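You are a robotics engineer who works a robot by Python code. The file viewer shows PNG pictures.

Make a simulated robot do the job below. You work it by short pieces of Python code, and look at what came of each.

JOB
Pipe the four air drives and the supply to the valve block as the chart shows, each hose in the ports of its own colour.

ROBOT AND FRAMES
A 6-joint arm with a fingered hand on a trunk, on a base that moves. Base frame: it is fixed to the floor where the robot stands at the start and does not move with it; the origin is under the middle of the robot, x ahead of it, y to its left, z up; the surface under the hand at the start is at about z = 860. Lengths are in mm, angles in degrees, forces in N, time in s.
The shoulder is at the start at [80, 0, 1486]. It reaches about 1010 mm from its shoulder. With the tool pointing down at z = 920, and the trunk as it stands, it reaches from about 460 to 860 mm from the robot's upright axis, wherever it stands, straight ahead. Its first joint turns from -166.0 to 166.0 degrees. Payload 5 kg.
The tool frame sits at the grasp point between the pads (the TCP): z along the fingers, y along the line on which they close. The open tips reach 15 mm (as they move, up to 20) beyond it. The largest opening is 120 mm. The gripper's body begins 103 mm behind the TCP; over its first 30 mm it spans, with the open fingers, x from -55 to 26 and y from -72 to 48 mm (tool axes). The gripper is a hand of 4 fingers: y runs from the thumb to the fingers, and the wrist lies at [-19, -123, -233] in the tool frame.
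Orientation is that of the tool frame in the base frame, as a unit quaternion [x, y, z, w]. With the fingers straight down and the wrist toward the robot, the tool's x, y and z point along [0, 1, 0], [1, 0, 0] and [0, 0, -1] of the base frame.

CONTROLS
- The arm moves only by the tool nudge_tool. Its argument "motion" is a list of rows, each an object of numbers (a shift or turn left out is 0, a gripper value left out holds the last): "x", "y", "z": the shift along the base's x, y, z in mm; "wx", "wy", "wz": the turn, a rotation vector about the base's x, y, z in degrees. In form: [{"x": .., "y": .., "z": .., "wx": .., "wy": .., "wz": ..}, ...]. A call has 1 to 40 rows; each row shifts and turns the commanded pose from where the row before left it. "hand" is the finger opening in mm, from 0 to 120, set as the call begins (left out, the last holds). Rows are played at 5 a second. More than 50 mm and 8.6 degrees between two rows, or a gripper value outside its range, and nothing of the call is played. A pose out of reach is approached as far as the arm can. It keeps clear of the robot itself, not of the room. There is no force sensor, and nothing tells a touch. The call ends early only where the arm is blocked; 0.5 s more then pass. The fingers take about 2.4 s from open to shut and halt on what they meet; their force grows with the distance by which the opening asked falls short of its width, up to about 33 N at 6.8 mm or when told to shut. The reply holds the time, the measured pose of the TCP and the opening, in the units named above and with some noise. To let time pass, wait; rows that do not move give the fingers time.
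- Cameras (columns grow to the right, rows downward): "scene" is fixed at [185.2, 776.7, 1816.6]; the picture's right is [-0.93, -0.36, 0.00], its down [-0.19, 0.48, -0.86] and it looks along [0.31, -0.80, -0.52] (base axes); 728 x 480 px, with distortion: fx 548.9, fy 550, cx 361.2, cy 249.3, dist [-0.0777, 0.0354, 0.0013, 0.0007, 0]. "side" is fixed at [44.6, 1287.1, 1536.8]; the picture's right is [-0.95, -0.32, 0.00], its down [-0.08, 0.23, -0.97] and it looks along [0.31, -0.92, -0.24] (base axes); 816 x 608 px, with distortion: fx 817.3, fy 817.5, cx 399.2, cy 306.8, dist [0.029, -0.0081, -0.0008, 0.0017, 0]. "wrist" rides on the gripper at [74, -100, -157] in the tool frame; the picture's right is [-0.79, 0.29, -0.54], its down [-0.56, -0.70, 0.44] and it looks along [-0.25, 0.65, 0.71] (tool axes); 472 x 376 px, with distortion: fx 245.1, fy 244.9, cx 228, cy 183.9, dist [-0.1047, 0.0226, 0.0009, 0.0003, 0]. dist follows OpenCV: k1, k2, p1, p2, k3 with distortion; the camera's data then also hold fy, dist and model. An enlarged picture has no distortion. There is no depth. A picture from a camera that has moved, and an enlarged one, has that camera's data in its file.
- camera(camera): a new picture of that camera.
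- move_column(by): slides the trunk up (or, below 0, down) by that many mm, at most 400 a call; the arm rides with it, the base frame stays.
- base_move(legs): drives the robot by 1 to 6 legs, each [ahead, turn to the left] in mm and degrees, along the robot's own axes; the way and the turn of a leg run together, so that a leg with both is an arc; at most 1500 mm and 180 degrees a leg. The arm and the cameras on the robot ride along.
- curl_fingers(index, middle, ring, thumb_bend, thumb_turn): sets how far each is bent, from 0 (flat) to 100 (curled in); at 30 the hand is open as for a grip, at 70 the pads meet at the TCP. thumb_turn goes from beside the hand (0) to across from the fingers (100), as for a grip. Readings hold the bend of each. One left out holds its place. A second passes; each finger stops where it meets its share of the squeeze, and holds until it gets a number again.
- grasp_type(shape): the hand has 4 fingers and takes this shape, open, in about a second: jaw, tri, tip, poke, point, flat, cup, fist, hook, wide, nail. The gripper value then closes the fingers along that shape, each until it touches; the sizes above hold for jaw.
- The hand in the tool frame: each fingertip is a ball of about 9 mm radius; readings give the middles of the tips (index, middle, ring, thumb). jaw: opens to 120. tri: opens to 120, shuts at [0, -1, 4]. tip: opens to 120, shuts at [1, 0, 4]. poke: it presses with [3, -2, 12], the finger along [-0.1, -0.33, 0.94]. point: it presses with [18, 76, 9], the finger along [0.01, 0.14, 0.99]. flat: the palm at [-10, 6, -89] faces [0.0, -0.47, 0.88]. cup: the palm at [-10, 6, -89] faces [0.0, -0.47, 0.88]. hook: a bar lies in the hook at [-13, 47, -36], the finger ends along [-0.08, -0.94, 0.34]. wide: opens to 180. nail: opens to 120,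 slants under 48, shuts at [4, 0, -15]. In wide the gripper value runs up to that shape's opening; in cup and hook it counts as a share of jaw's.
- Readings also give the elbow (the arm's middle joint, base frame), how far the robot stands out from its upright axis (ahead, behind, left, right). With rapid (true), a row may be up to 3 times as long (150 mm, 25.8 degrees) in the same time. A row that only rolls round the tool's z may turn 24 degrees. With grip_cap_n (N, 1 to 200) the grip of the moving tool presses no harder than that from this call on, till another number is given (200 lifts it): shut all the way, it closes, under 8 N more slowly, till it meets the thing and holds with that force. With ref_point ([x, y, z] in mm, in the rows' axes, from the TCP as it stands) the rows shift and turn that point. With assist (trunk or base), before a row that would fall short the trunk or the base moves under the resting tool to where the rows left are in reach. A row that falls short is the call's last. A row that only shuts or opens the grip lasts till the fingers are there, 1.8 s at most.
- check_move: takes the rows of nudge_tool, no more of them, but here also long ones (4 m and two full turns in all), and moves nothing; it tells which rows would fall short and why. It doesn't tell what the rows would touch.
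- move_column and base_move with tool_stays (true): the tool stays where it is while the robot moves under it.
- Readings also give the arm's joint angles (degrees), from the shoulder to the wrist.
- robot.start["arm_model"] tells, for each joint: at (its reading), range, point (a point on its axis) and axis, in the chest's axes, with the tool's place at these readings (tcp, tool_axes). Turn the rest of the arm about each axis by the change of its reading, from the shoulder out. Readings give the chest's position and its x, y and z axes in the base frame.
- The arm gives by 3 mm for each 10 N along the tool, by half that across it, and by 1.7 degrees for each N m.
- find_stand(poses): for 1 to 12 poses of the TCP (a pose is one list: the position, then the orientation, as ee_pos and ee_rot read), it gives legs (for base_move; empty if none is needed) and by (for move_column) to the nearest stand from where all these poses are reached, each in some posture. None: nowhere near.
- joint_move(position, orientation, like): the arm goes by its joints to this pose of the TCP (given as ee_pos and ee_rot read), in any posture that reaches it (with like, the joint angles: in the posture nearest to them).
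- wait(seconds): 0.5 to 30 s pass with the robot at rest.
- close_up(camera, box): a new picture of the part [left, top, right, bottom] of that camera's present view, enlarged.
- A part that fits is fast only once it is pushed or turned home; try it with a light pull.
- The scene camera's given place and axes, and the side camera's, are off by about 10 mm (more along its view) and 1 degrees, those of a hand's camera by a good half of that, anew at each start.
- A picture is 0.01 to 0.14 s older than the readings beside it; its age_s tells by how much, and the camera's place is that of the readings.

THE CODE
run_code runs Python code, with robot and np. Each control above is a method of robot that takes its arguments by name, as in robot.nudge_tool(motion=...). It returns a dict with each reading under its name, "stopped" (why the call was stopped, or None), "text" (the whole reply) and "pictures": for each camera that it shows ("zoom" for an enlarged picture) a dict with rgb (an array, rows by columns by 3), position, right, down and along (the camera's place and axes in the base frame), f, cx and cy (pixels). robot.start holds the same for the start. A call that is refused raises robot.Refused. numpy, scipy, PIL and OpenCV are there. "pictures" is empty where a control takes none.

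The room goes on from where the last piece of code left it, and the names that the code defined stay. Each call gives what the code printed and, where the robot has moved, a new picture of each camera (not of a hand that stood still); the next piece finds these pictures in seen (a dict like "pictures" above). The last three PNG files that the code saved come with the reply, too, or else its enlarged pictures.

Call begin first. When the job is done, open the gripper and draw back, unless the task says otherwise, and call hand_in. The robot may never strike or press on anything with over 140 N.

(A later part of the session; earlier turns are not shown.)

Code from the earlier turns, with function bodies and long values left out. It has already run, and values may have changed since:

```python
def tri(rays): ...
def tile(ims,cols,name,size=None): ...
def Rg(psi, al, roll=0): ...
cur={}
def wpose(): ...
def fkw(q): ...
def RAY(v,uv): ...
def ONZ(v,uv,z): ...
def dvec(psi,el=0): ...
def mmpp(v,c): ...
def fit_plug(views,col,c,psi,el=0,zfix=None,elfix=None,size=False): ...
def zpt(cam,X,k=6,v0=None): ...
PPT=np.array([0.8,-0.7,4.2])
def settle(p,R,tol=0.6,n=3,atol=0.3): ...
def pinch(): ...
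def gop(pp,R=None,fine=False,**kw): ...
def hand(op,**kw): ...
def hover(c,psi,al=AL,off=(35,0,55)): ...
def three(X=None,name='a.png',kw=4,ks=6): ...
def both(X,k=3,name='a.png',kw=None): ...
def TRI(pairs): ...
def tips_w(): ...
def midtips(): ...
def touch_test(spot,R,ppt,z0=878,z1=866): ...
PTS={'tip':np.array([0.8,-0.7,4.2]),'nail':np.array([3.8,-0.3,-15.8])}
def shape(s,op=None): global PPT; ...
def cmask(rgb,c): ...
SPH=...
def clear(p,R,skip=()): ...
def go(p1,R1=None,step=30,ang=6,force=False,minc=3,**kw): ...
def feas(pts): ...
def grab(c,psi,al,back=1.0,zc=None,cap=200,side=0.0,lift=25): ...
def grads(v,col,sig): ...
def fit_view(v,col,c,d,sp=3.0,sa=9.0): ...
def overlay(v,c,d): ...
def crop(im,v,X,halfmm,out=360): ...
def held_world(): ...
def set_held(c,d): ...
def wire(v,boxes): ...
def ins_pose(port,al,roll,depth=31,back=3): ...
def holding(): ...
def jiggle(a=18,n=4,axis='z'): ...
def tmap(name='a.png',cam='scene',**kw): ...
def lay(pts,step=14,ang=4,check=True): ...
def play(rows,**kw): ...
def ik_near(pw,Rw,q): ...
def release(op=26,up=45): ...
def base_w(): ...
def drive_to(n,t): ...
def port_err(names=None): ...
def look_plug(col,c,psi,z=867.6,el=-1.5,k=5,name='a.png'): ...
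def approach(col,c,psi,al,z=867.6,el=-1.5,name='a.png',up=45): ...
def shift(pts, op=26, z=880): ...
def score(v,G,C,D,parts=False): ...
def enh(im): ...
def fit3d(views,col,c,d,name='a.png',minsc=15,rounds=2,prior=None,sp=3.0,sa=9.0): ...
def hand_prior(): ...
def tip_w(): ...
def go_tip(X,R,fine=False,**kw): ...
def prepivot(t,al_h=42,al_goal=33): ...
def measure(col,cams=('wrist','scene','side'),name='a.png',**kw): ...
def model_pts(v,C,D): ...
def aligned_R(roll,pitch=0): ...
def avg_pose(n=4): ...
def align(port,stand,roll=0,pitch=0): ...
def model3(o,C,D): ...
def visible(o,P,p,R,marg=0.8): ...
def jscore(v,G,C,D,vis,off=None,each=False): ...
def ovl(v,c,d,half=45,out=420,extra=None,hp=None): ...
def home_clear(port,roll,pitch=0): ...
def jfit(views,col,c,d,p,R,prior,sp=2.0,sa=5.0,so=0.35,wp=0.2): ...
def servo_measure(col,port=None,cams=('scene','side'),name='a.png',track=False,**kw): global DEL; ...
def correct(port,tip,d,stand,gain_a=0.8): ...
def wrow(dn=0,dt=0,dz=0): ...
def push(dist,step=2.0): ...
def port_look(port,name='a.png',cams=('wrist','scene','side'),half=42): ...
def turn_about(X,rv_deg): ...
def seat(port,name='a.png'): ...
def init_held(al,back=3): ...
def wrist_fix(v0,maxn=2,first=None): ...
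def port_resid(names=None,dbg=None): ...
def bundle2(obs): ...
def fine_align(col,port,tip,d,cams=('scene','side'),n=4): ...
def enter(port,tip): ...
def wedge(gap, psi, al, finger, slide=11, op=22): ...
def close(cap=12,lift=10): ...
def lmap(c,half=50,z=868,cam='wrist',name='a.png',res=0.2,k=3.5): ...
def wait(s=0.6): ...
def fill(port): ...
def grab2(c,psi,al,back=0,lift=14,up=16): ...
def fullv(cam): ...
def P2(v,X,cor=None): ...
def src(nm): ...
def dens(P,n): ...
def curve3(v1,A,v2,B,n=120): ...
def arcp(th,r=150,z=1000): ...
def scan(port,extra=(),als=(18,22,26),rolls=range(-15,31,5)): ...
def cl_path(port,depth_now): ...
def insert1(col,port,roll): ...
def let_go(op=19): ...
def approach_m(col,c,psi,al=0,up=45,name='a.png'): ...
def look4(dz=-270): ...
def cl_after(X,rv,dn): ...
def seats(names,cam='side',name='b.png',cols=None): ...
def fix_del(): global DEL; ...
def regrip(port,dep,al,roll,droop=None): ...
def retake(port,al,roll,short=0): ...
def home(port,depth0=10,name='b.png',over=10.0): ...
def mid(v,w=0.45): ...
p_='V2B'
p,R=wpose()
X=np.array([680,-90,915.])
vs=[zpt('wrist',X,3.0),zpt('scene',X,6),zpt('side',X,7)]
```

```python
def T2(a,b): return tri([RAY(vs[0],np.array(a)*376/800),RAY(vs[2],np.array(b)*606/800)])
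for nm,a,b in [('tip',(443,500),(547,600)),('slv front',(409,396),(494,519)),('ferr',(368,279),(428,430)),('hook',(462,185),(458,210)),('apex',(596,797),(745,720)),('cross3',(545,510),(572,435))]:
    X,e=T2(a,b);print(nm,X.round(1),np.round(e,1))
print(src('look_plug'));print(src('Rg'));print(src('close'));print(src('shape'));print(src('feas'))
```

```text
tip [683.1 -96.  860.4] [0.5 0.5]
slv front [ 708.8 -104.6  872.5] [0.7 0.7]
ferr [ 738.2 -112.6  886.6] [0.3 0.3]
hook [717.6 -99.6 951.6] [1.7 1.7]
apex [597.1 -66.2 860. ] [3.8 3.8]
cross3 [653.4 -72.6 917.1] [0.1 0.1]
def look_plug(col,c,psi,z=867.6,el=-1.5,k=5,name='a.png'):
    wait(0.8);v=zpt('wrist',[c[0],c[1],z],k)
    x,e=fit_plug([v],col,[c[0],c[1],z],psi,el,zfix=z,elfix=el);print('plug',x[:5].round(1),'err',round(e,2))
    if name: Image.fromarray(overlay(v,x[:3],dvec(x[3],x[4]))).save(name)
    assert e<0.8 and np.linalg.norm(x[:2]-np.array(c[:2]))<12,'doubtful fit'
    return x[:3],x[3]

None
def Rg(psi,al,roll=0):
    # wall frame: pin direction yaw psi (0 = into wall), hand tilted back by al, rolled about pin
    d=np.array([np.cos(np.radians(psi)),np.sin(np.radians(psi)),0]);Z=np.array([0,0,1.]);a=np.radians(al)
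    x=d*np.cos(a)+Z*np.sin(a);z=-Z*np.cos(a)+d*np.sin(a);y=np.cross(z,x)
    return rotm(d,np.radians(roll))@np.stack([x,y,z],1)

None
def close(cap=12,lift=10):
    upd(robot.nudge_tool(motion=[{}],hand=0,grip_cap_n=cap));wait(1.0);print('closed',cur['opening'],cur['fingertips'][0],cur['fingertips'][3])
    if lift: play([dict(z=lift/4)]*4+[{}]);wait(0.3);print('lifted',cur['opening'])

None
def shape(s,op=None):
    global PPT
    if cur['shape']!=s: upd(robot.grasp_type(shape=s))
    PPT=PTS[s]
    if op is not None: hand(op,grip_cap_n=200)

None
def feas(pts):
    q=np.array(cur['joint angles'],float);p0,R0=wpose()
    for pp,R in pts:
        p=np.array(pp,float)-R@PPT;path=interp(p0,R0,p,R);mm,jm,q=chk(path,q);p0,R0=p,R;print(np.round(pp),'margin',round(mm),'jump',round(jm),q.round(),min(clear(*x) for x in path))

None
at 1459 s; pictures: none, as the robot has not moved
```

```python
print({k:(np.round(v[0]).tolist(),v[1]) for k,v in SPH.items() if not k.startswith('cam')})
pair=dens(np.array([[777,-95,991],[745,-97,978],[718,-99,951],[685,-86,935],[653,-73,917],[620,-68,885],[597,-66,862.]]),40) if False else None
K=np.array([[777,-95,991],[745,-97,978],[718,-99,951],[685,-86,935],[653,-73,917],[620,-68,885],[597,-66,862.]])
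pair=np.concatenate([np.linspace(K[i],K[i+1],6,endpoint=False) for i in range(len(K)-1)])
c=np.array([723,-108.5,880.])
for psi,al,roll in [(-17,24,-30),(-17,24,30),(-17,10,-35),(-17,35,-35),(-17,0,-40)]:
    R=Rg(psi,al,roll);p=c-R@PTS['tip']
    print(psi,al,roll,'z',R[:,2].round(2),clear(p,R,skip=('table',)))
    print('  pair in tool',((pair[::4]-p)@R).round().astype(int).tolist())
    feas([(c+[0,0,0],R)])
```

```text
{'iPIP': ([6, 56, -50], 10), 'iMCP': ([10, 42, -97], 15), 'tMCP': ([2, -58, -60], 13), 'tbase': ([0, -45, -105], 20), 'rMCP': ([-42, 40, -98], 16), 'rPIP': ([-36, 38, -45], 11), 'rDIP': ([-34, 5, -45], 10), 'palm1': ([5, 0, -120], 22), 'palm2': ([-40, 0, -120], 22), 'heel': ([-19, -60, -150], 40), 'flange': ([-19, -85, -183], 42), 'wrist': ([-19, -123, -233], 55), 'stalk1': ([55, -104, -168], 9), 'stalk2': ([35, -98, -172], 9), 'mMCP': ([-16, 42, -98], 15), 'back1': ([-20, 20, -118], 22), 'back2': ([-20, -20, -135], 25)}
-17 24 -30 z [ 0.26 -0.56 -0.79] (17.0, 'cam-1-1-1', 'valve')
  pair in tool [[89, 30, -77], [66, 32, -75], [43, 32, -69], [20, 28, -59], [-4, 21, -61], [-29, 14, -62], [-54, 6, -63], [-82, -2, -53], [-106, -8, -45]]
[ 723. -108.  880.] margin -99 jump 999 [ -3.  33.   0.  31. -69. -72. 130.] (12.5, 'tMCP', 'table')
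-17 24 30 z [ 0.52  0.32 -0.79] (63.4, 'tMCP', 'plugV2B')
  pair in tool [[78, -81, -51], [58, -70, -56], [38, -57, -56], [17, -43, -52], [-8, -39, -52], [-34, -35, -51], [-60, -31, -50], [-87, -17, -44], [-109, -5, -38]]
[ 723. -108.  880.] margin 26 jump 11 [ 17.  31.   0.  45. -10. -57. 106.] (-1.1, 'rPIP', 'table')
-17 10 -35 z [ 0.   -0.59 -0.81] (-7.0, 'cam1-1-1', 'valve')
  pair in tool [[66, 39, -93], [45, 41, -86], [24, 39, -74], [4, 34, -59], [-20, 26, -55], [-45, 18, -51], [-69, 9, -47], [-94, 0, -31], [-115, -8, -18]]
[ 723. -108.  880.] margin -99 jump 999 [ -4.  32.   0.  39. -62. -81. 114.] (-1.6, 'cam-1-1-1', 'valve')
-17 35 -35 z [ 0.41 -0.62 -0.67] (50.6, 'cam-1-1-1', 'valve')
  pair in tool [[101, 39, -56], [79, 41, -59], [55, 39, -57], [30, 34, -51], [7, 26, -59], [-17, 18, -65], [-41, 9, -71], [-70, 0, -68], [-95, -8, -65]]
[ 723. -108.  880.] margin -99 jump 999 [ -3.  29.   0.  32. -79. -69. 139.] (2.7, 'tMCP', 'table')
-17 0 -40 z [-0.19 -0.61 -0.77] (-17.7, 'wrist', 'valve')
  pair in tool [[48, 49, -99], [28, 49, -88], [10, 46, -73], [-7, 39, -55], [-30, 31, -48], [-54, 22, -41], [-77, 13, -33], [-99, 2, -14], [-117, -8, 2]]
[ 723. -108.  880.] margin -99 jump 999 [ -5.  33.   0.  40. -60. -86. 108.] (-11.0, 'wrist', 'valve')
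at 1459 s; pictures: none, as the robot has not moved
```

```python
R=Rg(-17,22,24);c=np.array([723,-108.5,880.])
shape('tip',30)
pts=[(np.array([650,-150,1010.]),R),(c+[-25,-62,45],R),(c+[-18,-58,24],R)]
feas(pts)
lay(pts,step=16)
lay([(c+[-8,-20,24],R)],step=6)
vs=three(c,'a.png',kw=3.5,ks=7)
```

```text
opening 28.3 [0.5, 23.7, 4.8] [0.1, -24.8, 4.9]
[ 650. -150. 1010.] margin 24 jump 4 [ 23.  20.   0.  88. -12. -89.  92.] (133.4, 'cam-1-11', 'plugiceA')
[ 698. -170.  925.] margin 30 jump 8 [ 23.  28.   0.  61. -13. -70.  97.] (59.5, 'cam-1-11', 'plugiceA')
[ 705. -166.  904.] margin 48 jump 6 [ 22.  30.   0.  55. -14. -66.  98.] (46.3, 'rPIP', 'table')
at 1470 s; pictures: scene, wrist, side, a.png
```

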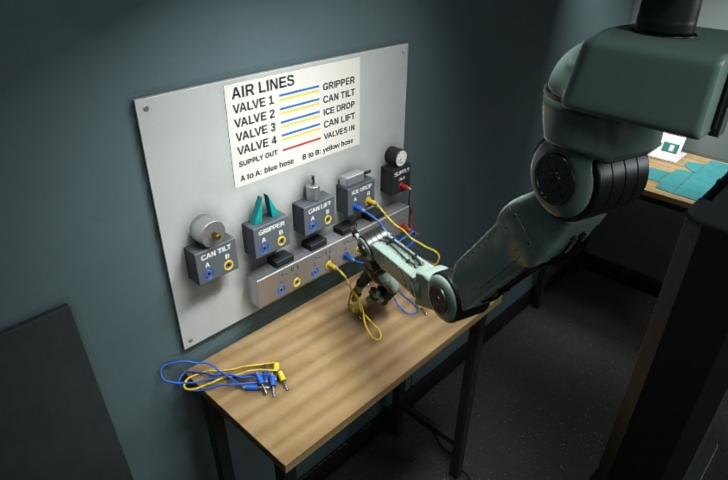

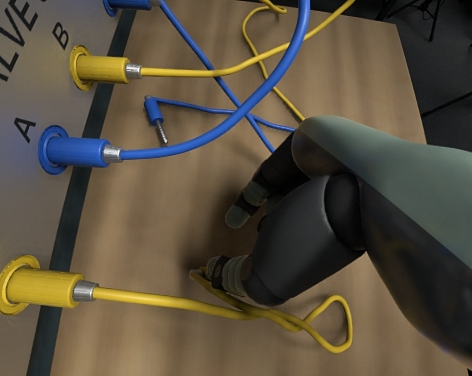

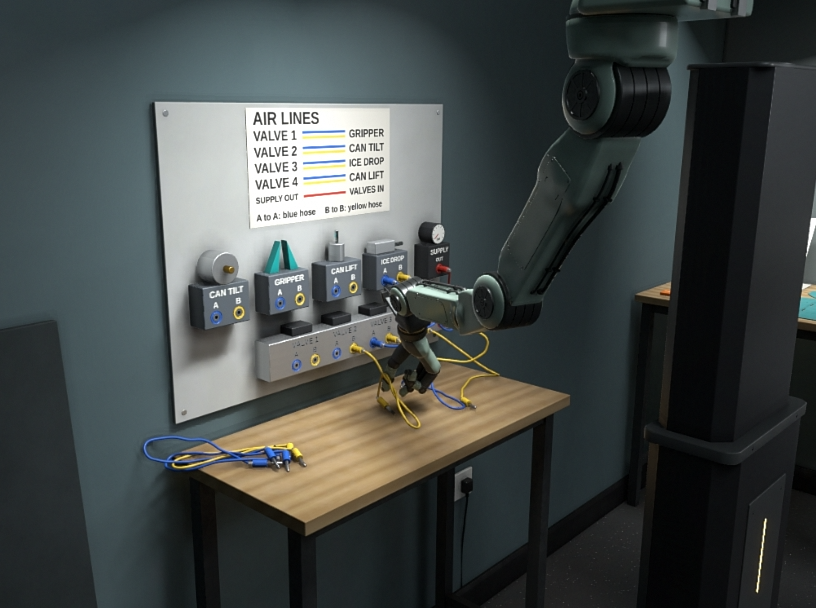

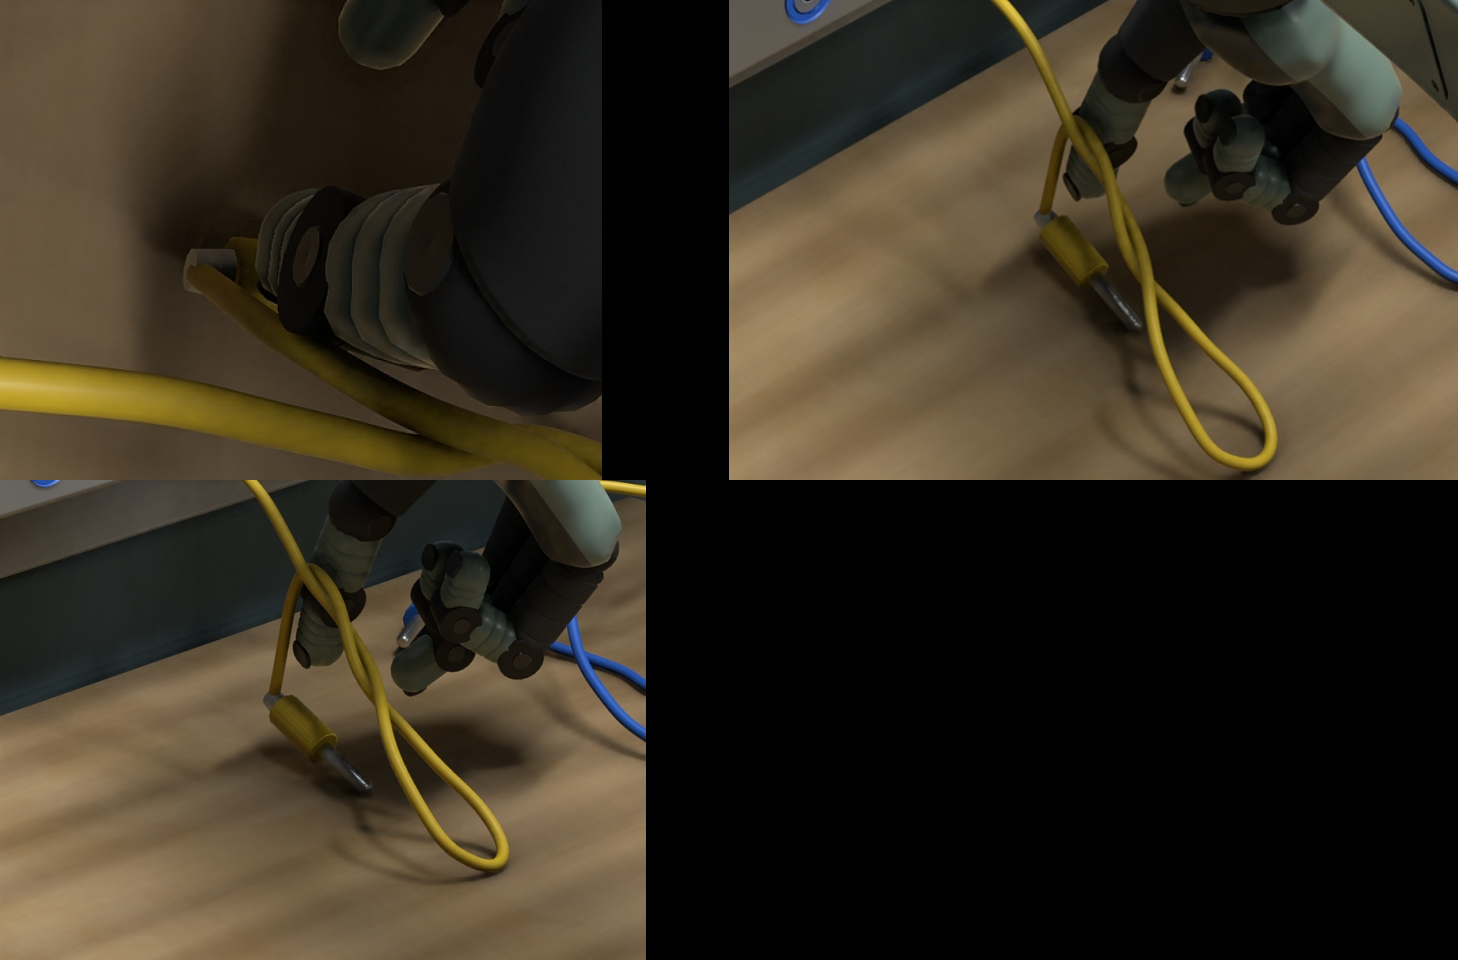

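```python
Xf,e=tri([RAY(vs[0],np.array([197,268])*376/480),RAY(vs[2],np.array([272,219])*606/480)]);print('ferr',Xf.round(1),e)
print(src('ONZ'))
Xt=ONZ(vs[2],np.array([367,308])*606/480,862.5);print('tip',Xt.round(1),np.linalg.norm(Xt-Xf))
p,R=wpose();print(pinch(),[(p+R@np.array(cur['fingertips'][i])).round(1) for i in (0,3)])
```

```text
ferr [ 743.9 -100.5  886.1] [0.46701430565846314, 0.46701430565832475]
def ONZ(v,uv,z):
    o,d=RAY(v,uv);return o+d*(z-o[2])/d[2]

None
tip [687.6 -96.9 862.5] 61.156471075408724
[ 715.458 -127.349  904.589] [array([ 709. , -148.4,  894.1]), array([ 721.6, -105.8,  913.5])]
at 1470 s; pictures: none, as the robot has not moved
```

```python
R=Rg(-4,20,28)
pts=[(np.array([709,-112,897.]),R),(np.array([711,-98,890.]),R)]
feas(pts);lay(pts,step=4)
wait(0.5)
vs=three(np.array([718,-95,880.]),'a.png',kw=3.5,ks=8)
p,R=wpose();print(pinch(),[(p+R@np.array(cur['fingertips'][i])).round(1) for i in (0,3)])
```

```text
[ 709. -112.  897.] margin 47 jump 6 [ 21.  29.   0.  56.  -5. -67.  84.] (37.5, 'rPIP', 'table')
[711. -98. 890.] margin 46 jump 2 [ 19.  28.   0.  56.  -6. -66.  86.] (30.5, 'rPIP', 'table')
[711.345 -98.835 891.593] [array([ 709.8, -120. ,  879.5]), array([712.5, -77.2, 902.1])]
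at 1473 s; pictures: scene, wrist, side, a.png
```

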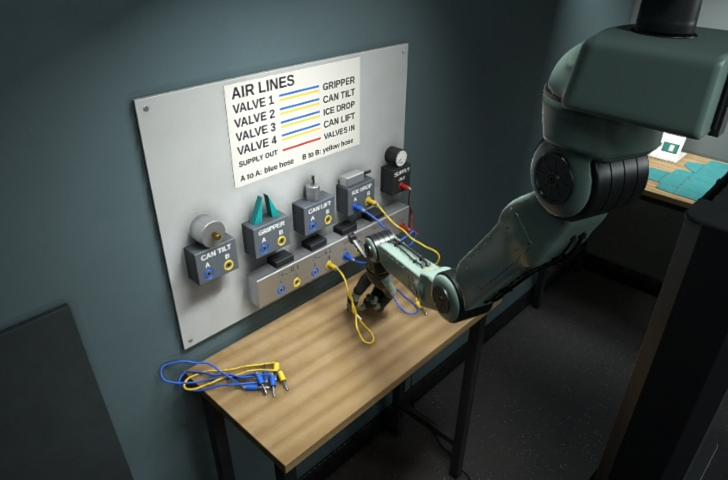

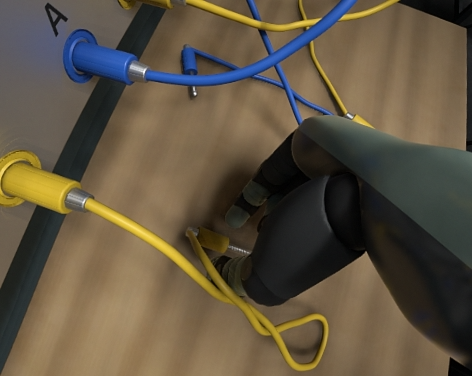

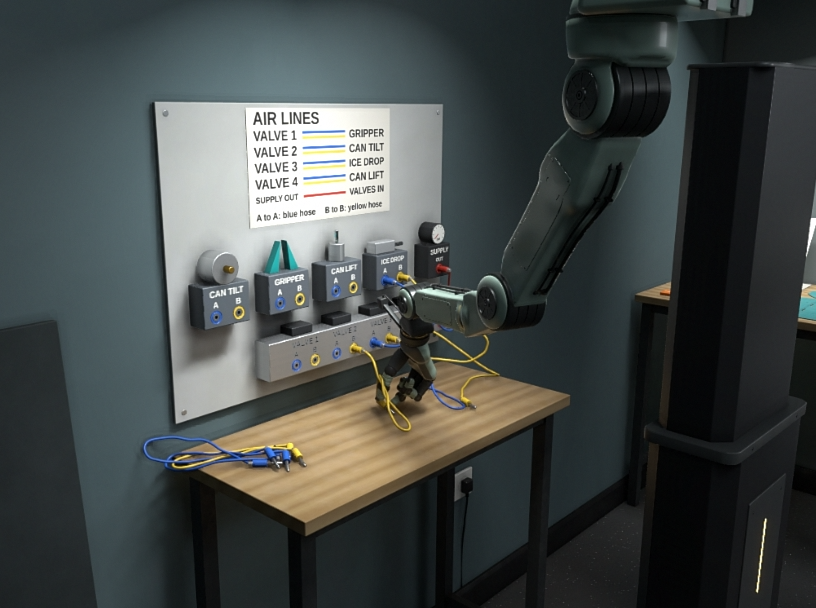

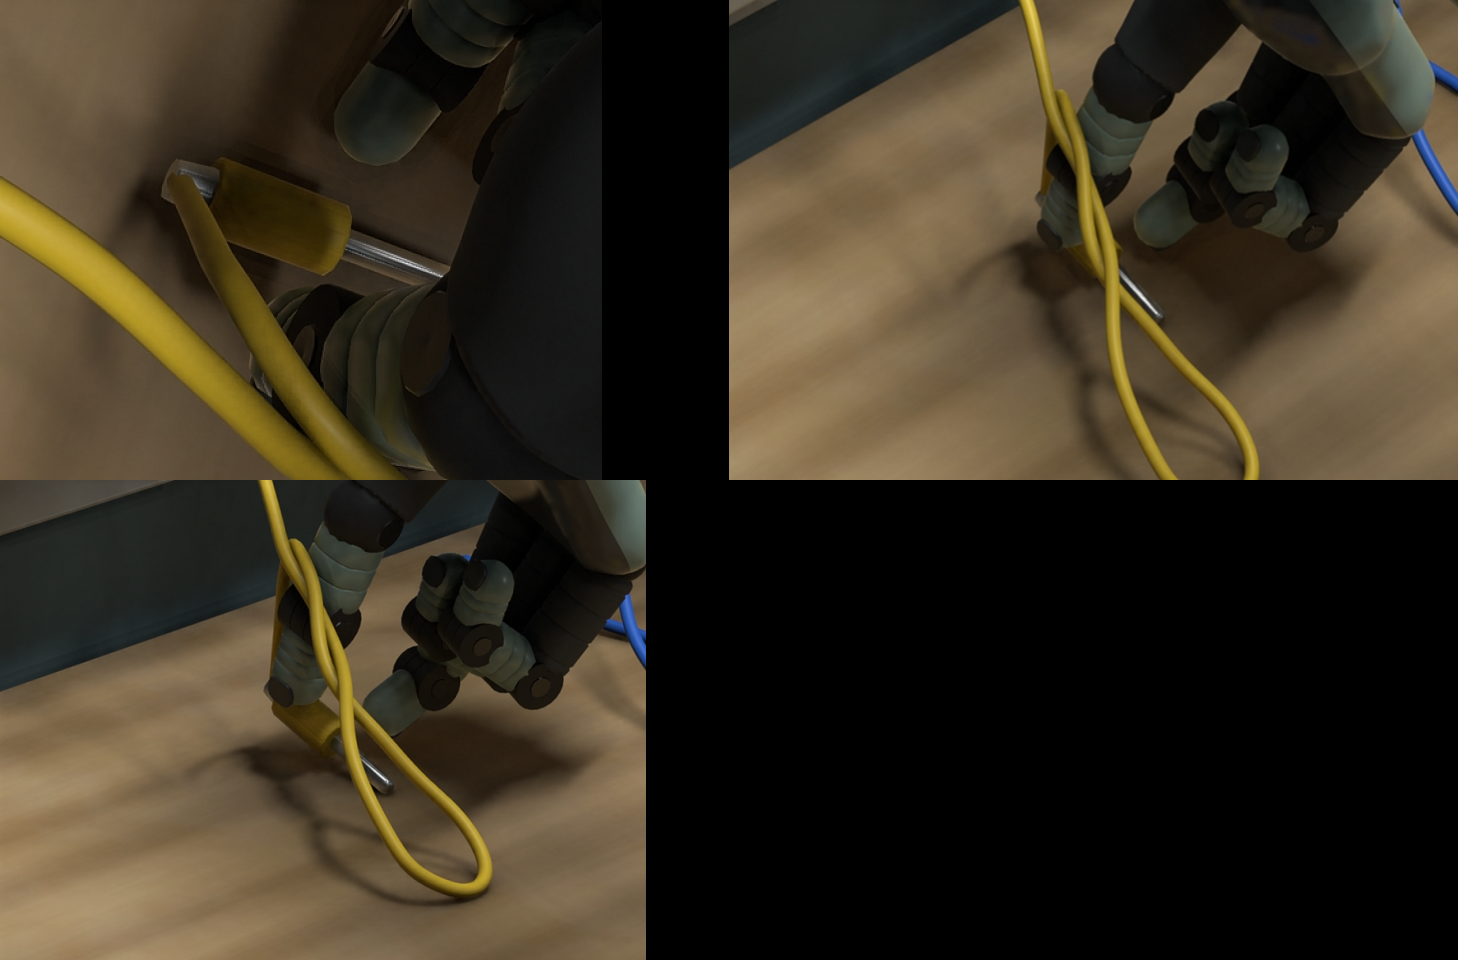

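```python
Xs,e=tri([RAY(vs[0],np.array([338,240])*376/480),RAY(vs[2],np.array([333,262])*606/480)]);print('sleeve front',Xs.round(1),e)
Xt=ONZ(vs[2],np.array([388,308])*606/480,862.5);print('tip',Xt.round(1),np.linalg.norm(Xt-Xs))
dd=(Xs-Xt)/np.linalg.norm(Xs-Xt);c=Xs+dd*11;print(c,dd)
R=Rg(0,22,20)
g=c+[0,0,-1.5]
lay([(g+[-3,0,8],R),(g,R)],step=3);wait(0.5)
vs=three(c,'a.png',kw=3.5,ks=8)
p,R=wpose();print(pinch(),[(p+R@np.array(cur['fingertips'][i])).round(1) for i in (0,3)])
```

```text
sleeve front [711.5 -95.  873.2] [1.1402164619586486, 1.1402164619587427]
tip [685.7 -94.5 862.5] 27.948104277481498
[721.691 -95.245 877.462] [ 0.923 -0.019  0.384]
[721.479 -97.179 878.758] [array([ 721.8, -117.7,  870.6]), array([721.2, -74.2, 886.1])]
at 1475 s; pictures: scene, wrist, side, a.png
```

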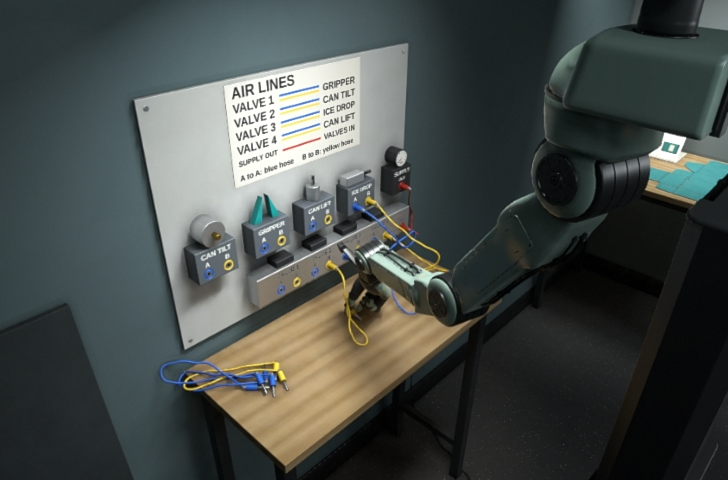

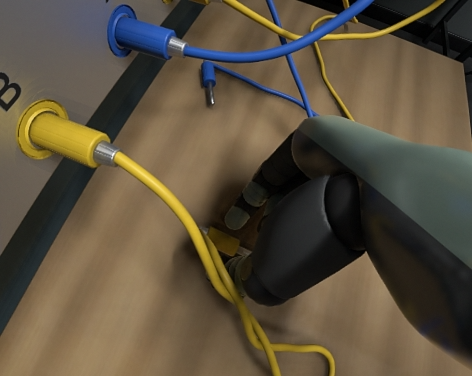

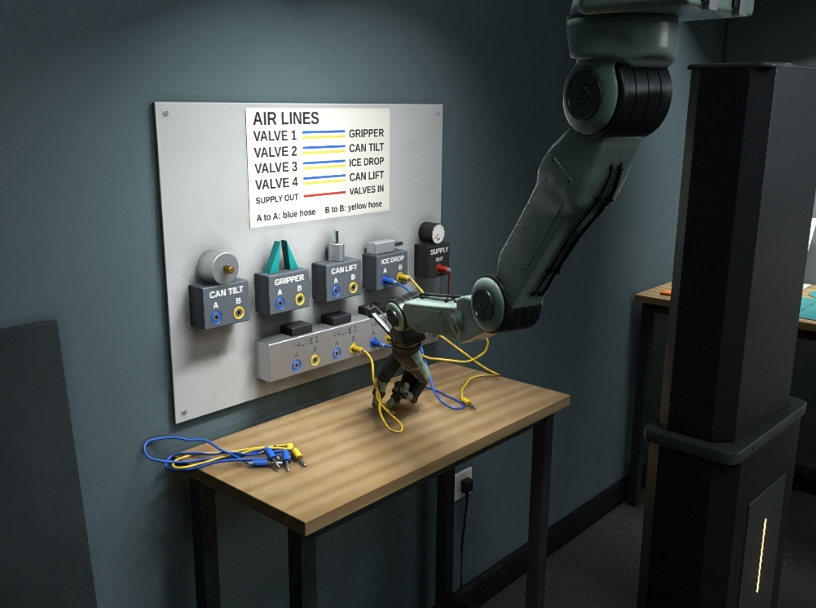

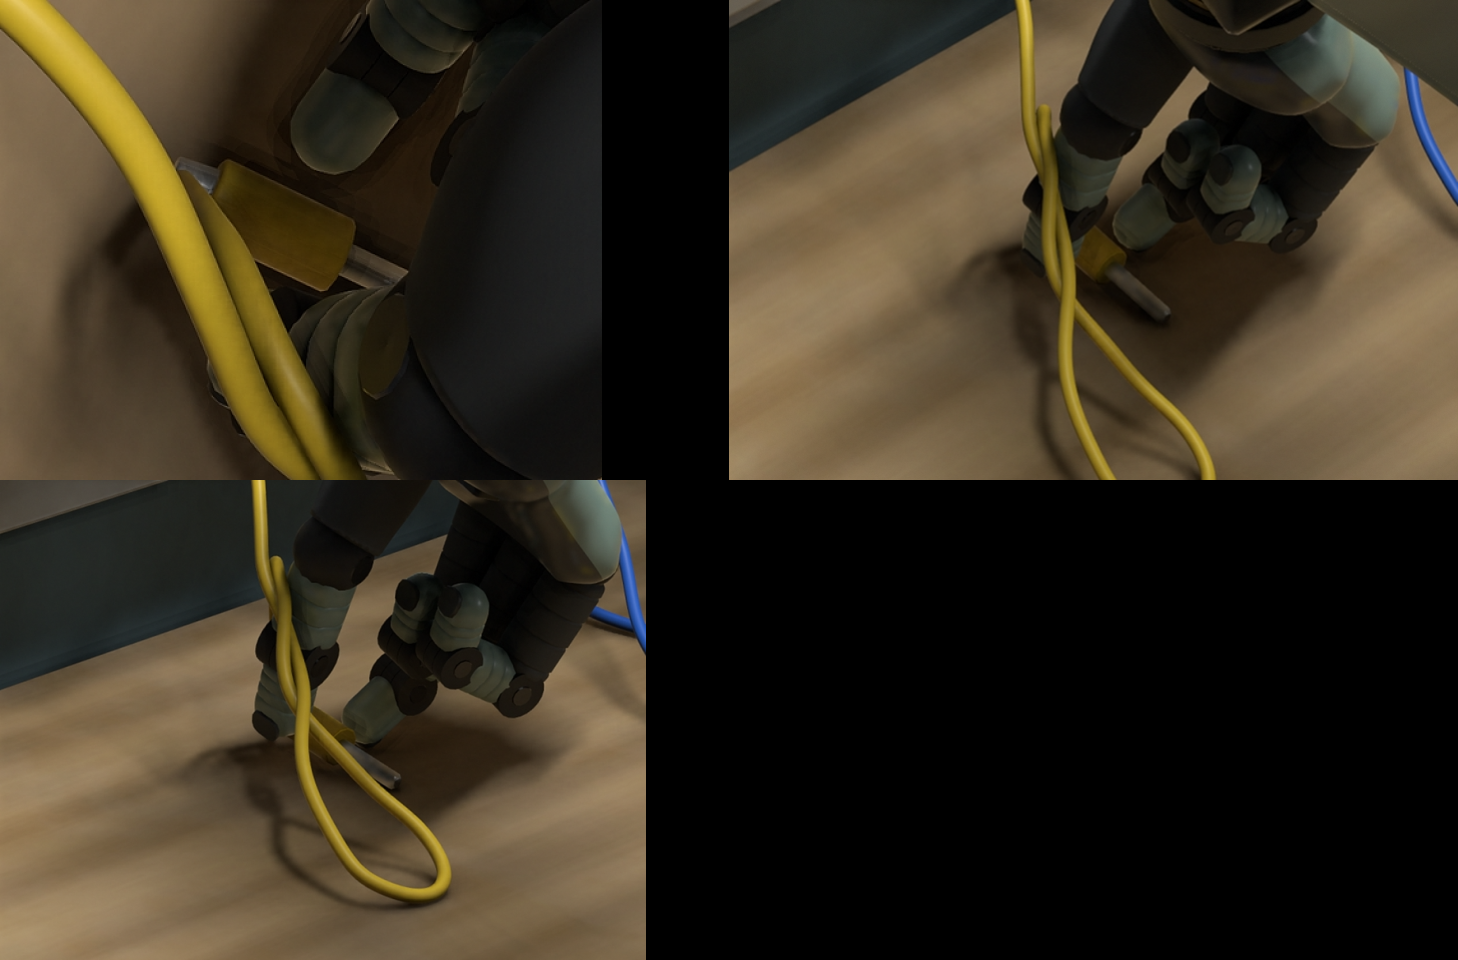

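```python
close(14,0)
pts=[(np.array([700,-115,895.]),Rg(0,15,12)),(np.array([640,-160,925.]),Rg(10,10,5))]
feas(pts);lay(pts,step=8);wait(0.5);print(cur['opening'])
vs=both(np.array([660,-110,920.]),4.5,'a.png')
```

```text
closed 4.7 [1.6, 10.8, 5.0] [-0.8, -13.5, 4.0]
[ 700. -115.  895.] margin 45 jump 4 [ 15.  27.   0.  58. -22. -67.  85.] (37.8, 'rPIP', 'table')
[ 640. -160.  925.] margin 37 jump 7 [ 20.  19.   0.  75. -24. -71.  66.] (66.3, 'rPIP', 'table')
0.0
at 1483 s; pictures: scene, wrist, side, a.png
```

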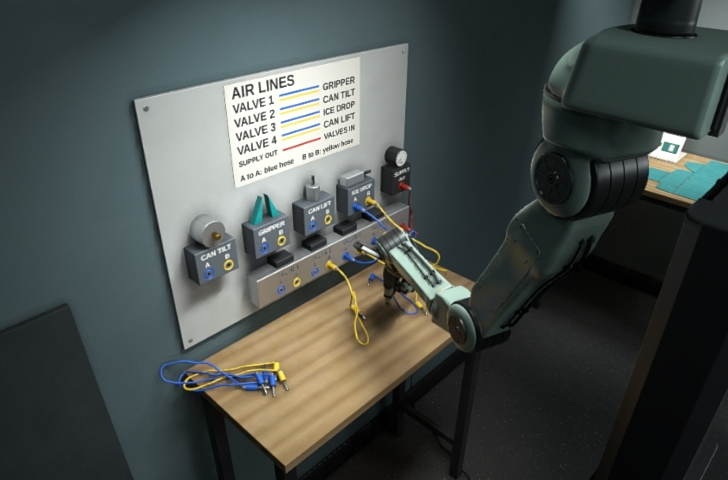

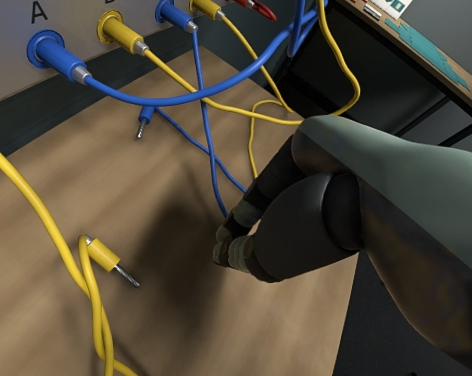

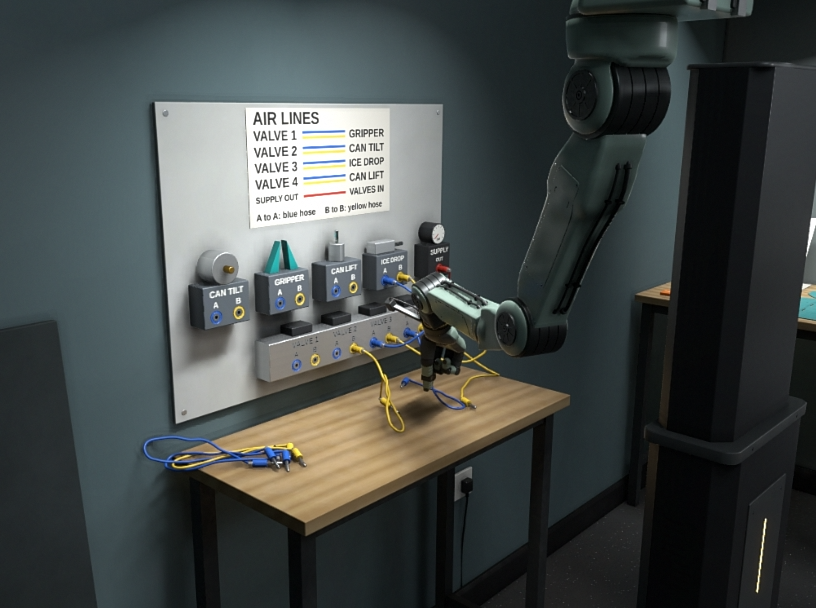

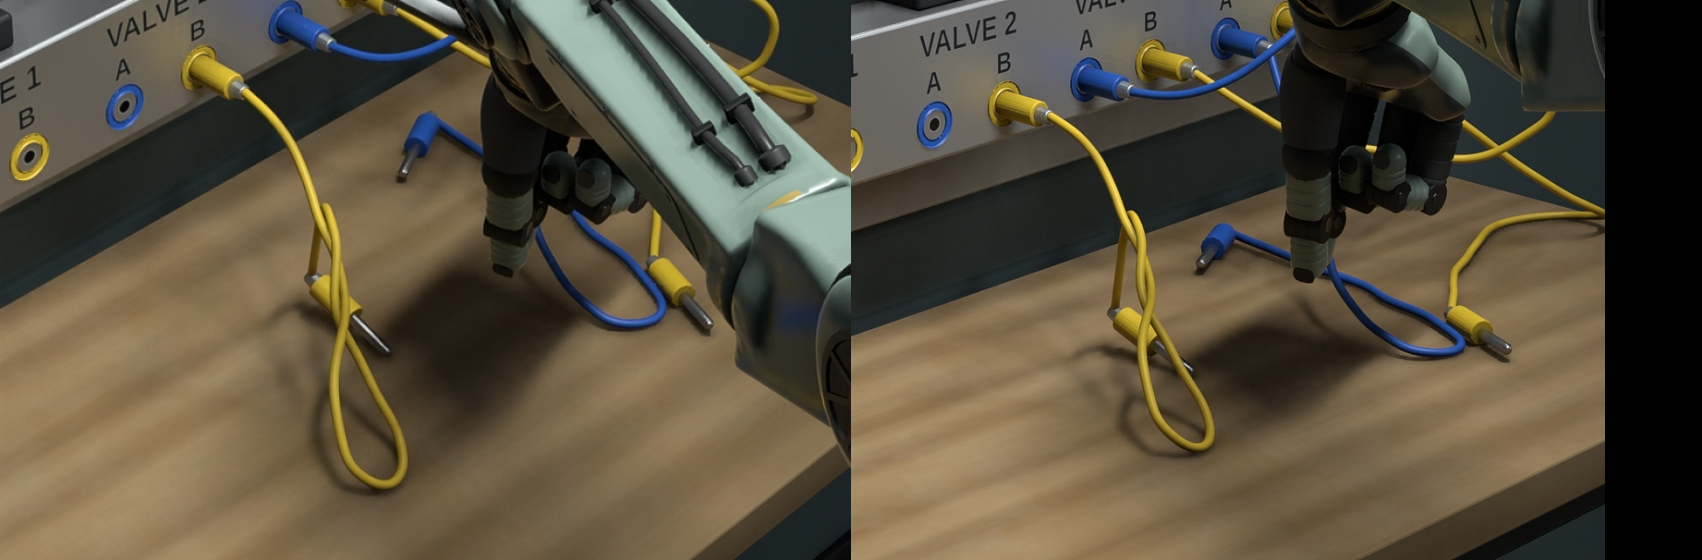

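```python
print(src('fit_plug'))
hand(30,grip_cap_n=200)
X=np.array([712,-90,876.])
v1=zpt('wrist',X,4.5);v2=zpt('side',X,9);v3=zpt('scene',X,9)
tile([v1['rgb'],v2['rgb']],2,'a.png',600)
```

```text
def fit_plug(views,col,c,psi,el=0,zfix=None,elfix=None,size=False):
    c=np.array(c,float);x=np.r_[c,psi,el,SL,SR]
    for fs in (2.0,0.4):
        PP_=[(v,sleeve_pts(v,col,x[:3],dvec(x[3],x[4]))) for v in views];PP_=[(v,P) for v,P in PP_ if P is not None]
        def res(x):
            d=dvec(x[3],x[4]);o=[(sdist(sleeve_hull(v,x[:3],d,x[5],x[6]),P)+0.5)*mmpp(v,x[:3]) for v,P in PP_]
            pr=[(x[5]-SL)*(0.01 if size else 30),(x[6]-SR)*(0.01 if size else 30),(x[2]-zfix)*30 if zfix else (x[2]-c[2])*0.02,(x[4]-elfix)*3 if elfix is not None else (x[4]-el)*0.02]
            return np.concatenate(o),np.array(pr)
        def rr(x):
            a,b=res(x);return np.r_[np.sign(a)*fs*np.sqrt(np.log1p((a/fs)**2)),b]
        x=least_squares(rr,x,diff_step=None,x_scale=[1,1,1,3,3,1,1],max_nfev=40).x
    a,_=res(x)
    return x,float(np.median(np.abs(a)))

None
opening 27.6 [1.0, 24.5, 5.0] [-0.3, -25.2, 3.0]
at 1487 s; pictures: scene, wrist, side, a.png
```

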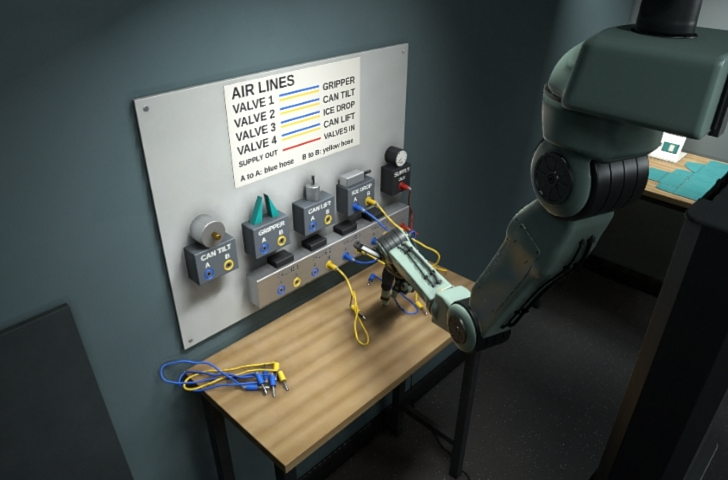

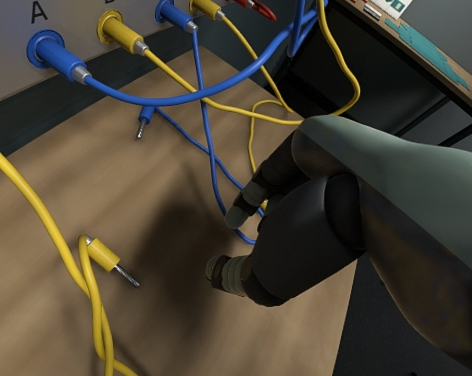

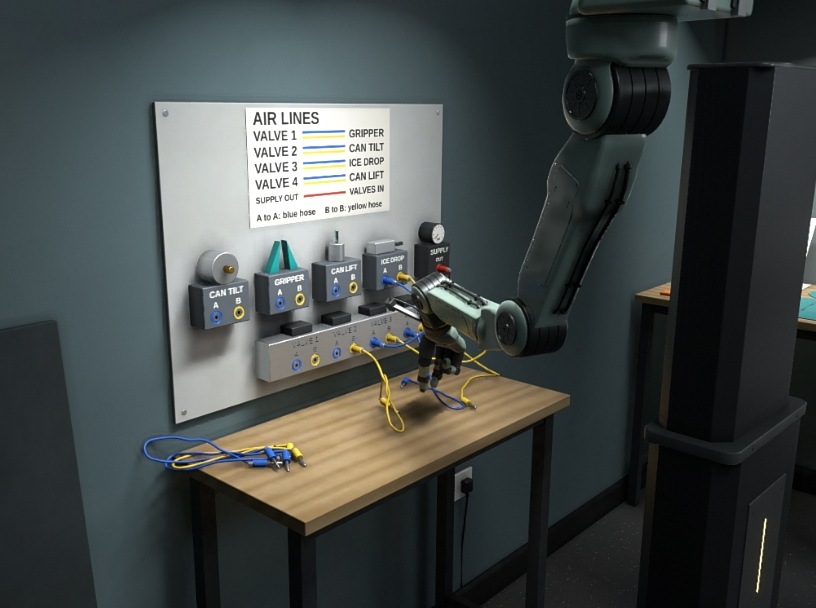

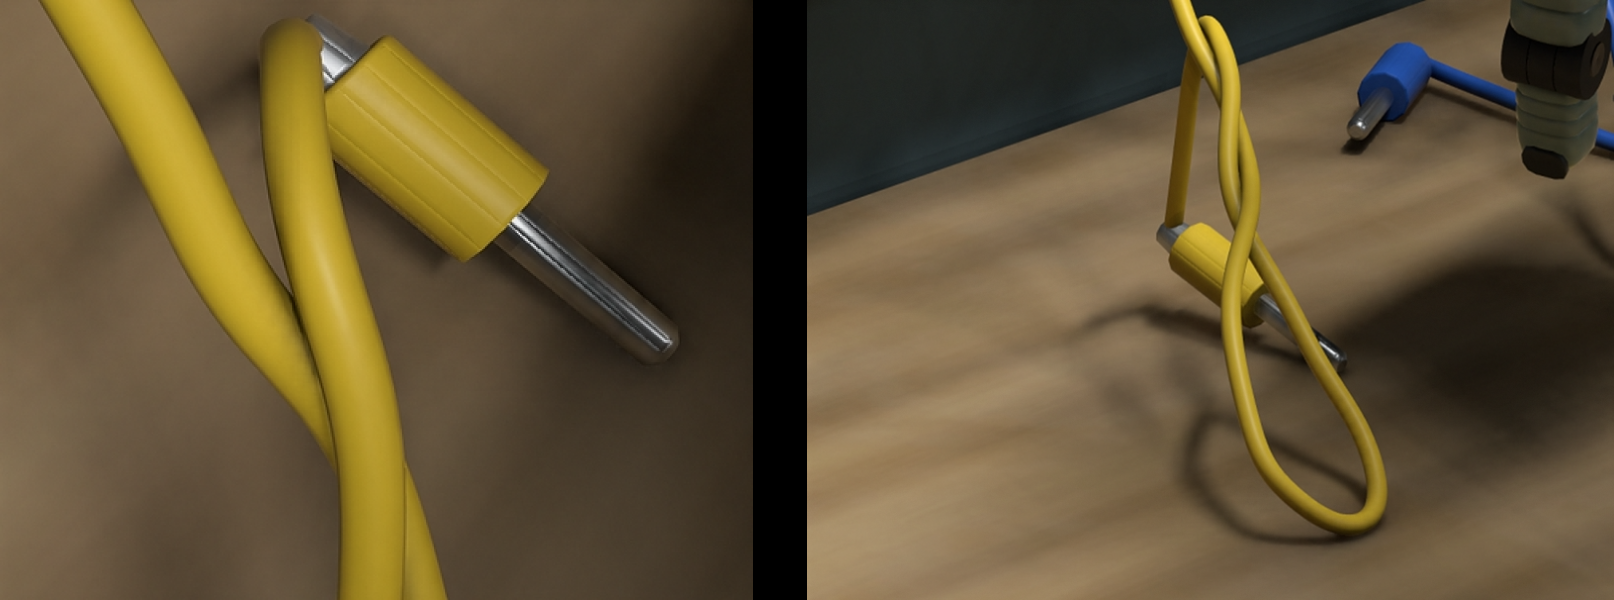

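```python
def T3(a,b): return tri([RAY(v1,np.array(a)*376/600),RAY(v2,np.array(b)*606/600)])
Xt,e1=T3((665,345),(533,362));Xs,e2=T3((503,213),(451,301));Xf,e3=T3((305,32),(358,233));print(Xt,e1,Xs,e2,Xf,e3)
dd=(Xf-Xt)/np.linalg.norm(Xf-Xt);c=Xs+dd*12;ps=np.degrees(np.arctan2(dd[1],dd[0]));print(c,dd,ps)
R=Rg(ps,20,26);lf=dvec(ps+90)
pts=[(c-50*lf-20*dvec(ps)+[0,0,30],R),(c-16*lf-12*dvec(ps)+[0,0,20],R),(c-3*lf-10*dvec(ps)+[0,0,13],R)]
feas(pts);lay(pts,step=6);wait(0.5)
vs=three(c,'a.png',kw=3.5,ks=8)
p,R=wpose();print(pinch(),[(p+R@np.array(cur['fingertips'][i])).round(1) for i in (0,3)])
```

```text
[ 680.758 -104.204  863.29 ] [0.4107532414091067, 0.41075324140890646] [ 708.49  -104.1    872.719] [0.0071193494194840435, 0.007119349419619557] [ 742.223 -105.933  882.207] [0.5959648889020498, 0.5959648889019754]
[ 719.955 -104.422  876.248] [ 0.955 -0.027  0.294] -1.6105484320434775
[ 699. -154.  906.] margin 39 jump 4 [ 25.  30.   0.  56.  -5. -66.  77.] (48.5, 'rPIP', 'table')
[ 708. -120.  896.] margin 47 jump 2 [ 21.  29.   0.  56.  -6. -66.  81.] (38.5, 'rPIP', 'table')
[ 710. -107.  889.] margin 47 jump 2 [ 20.  29.   0.  55.  -7. -65.  83.] (31.5, 'rPIP', 'table')
[ 709.99  -105.727  888.489] [array([ 709.9, -128.1,  876.9]), array([709.1, -83.9, 899.8])]
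at 1492 s; pictures: scene, wrist, side, a.png
```

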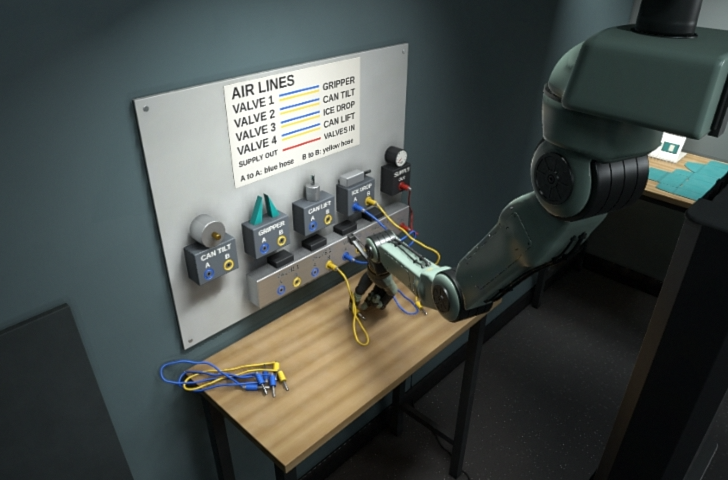

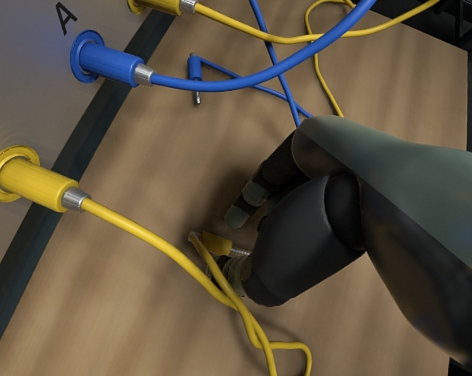

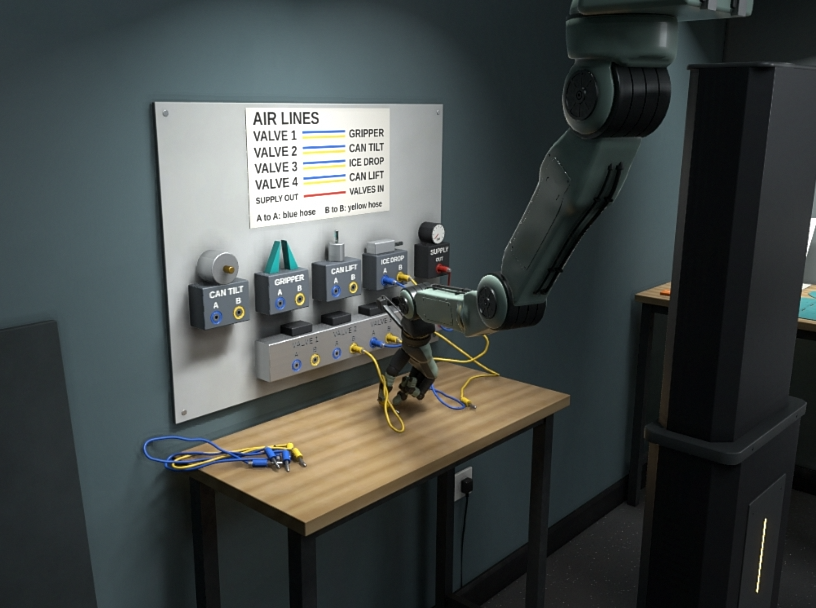

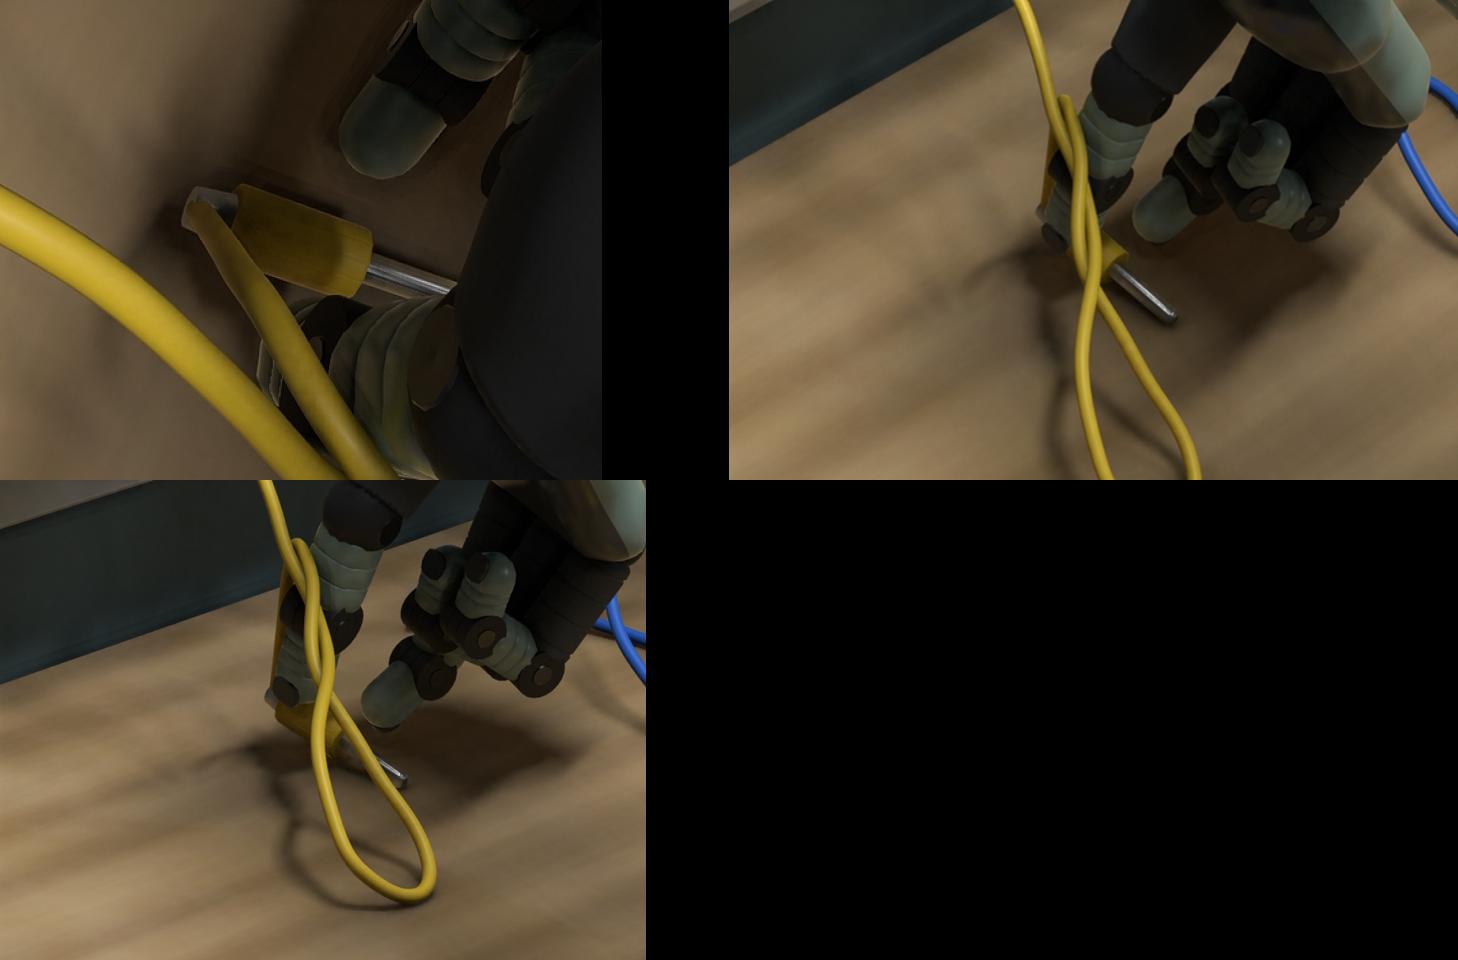

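```python
g=np.array([720,-101,871.5]);R=Rg(0,16,4)
pts=[(g+[-4,-1,7],Rg(0,18,14)),(g,R)]
lay(pts,step=3,ang=2.5);settle(g-R@PPT,R,n=2);wait(0.3)
p,R=wpose();print(pinch(),[(p+R@np.array(cur['fingertips'][i])).round(1) for i in (0,3)])
a=[zpt('wrist',g,3.5)['rgb'],zpt('side',g,9)['rgb']]
close(14,0)
a+=[zpt('wrist',g,3.5)['rgb'],zpt('side',g,9)['rgb']]
tile(a,2,'a.png',450)
```

```text
[ 719.221 -100.128  872.725] [array([ 719.7, -124.6,  870.1]), array([718.3, -74.8, 875. ])]
closed 5.2 [1.6, 12.7, 5.8] [-0.8, -14.4, 2.7]
at 1499 s; pictures: scene, wrist, side, a.png
```

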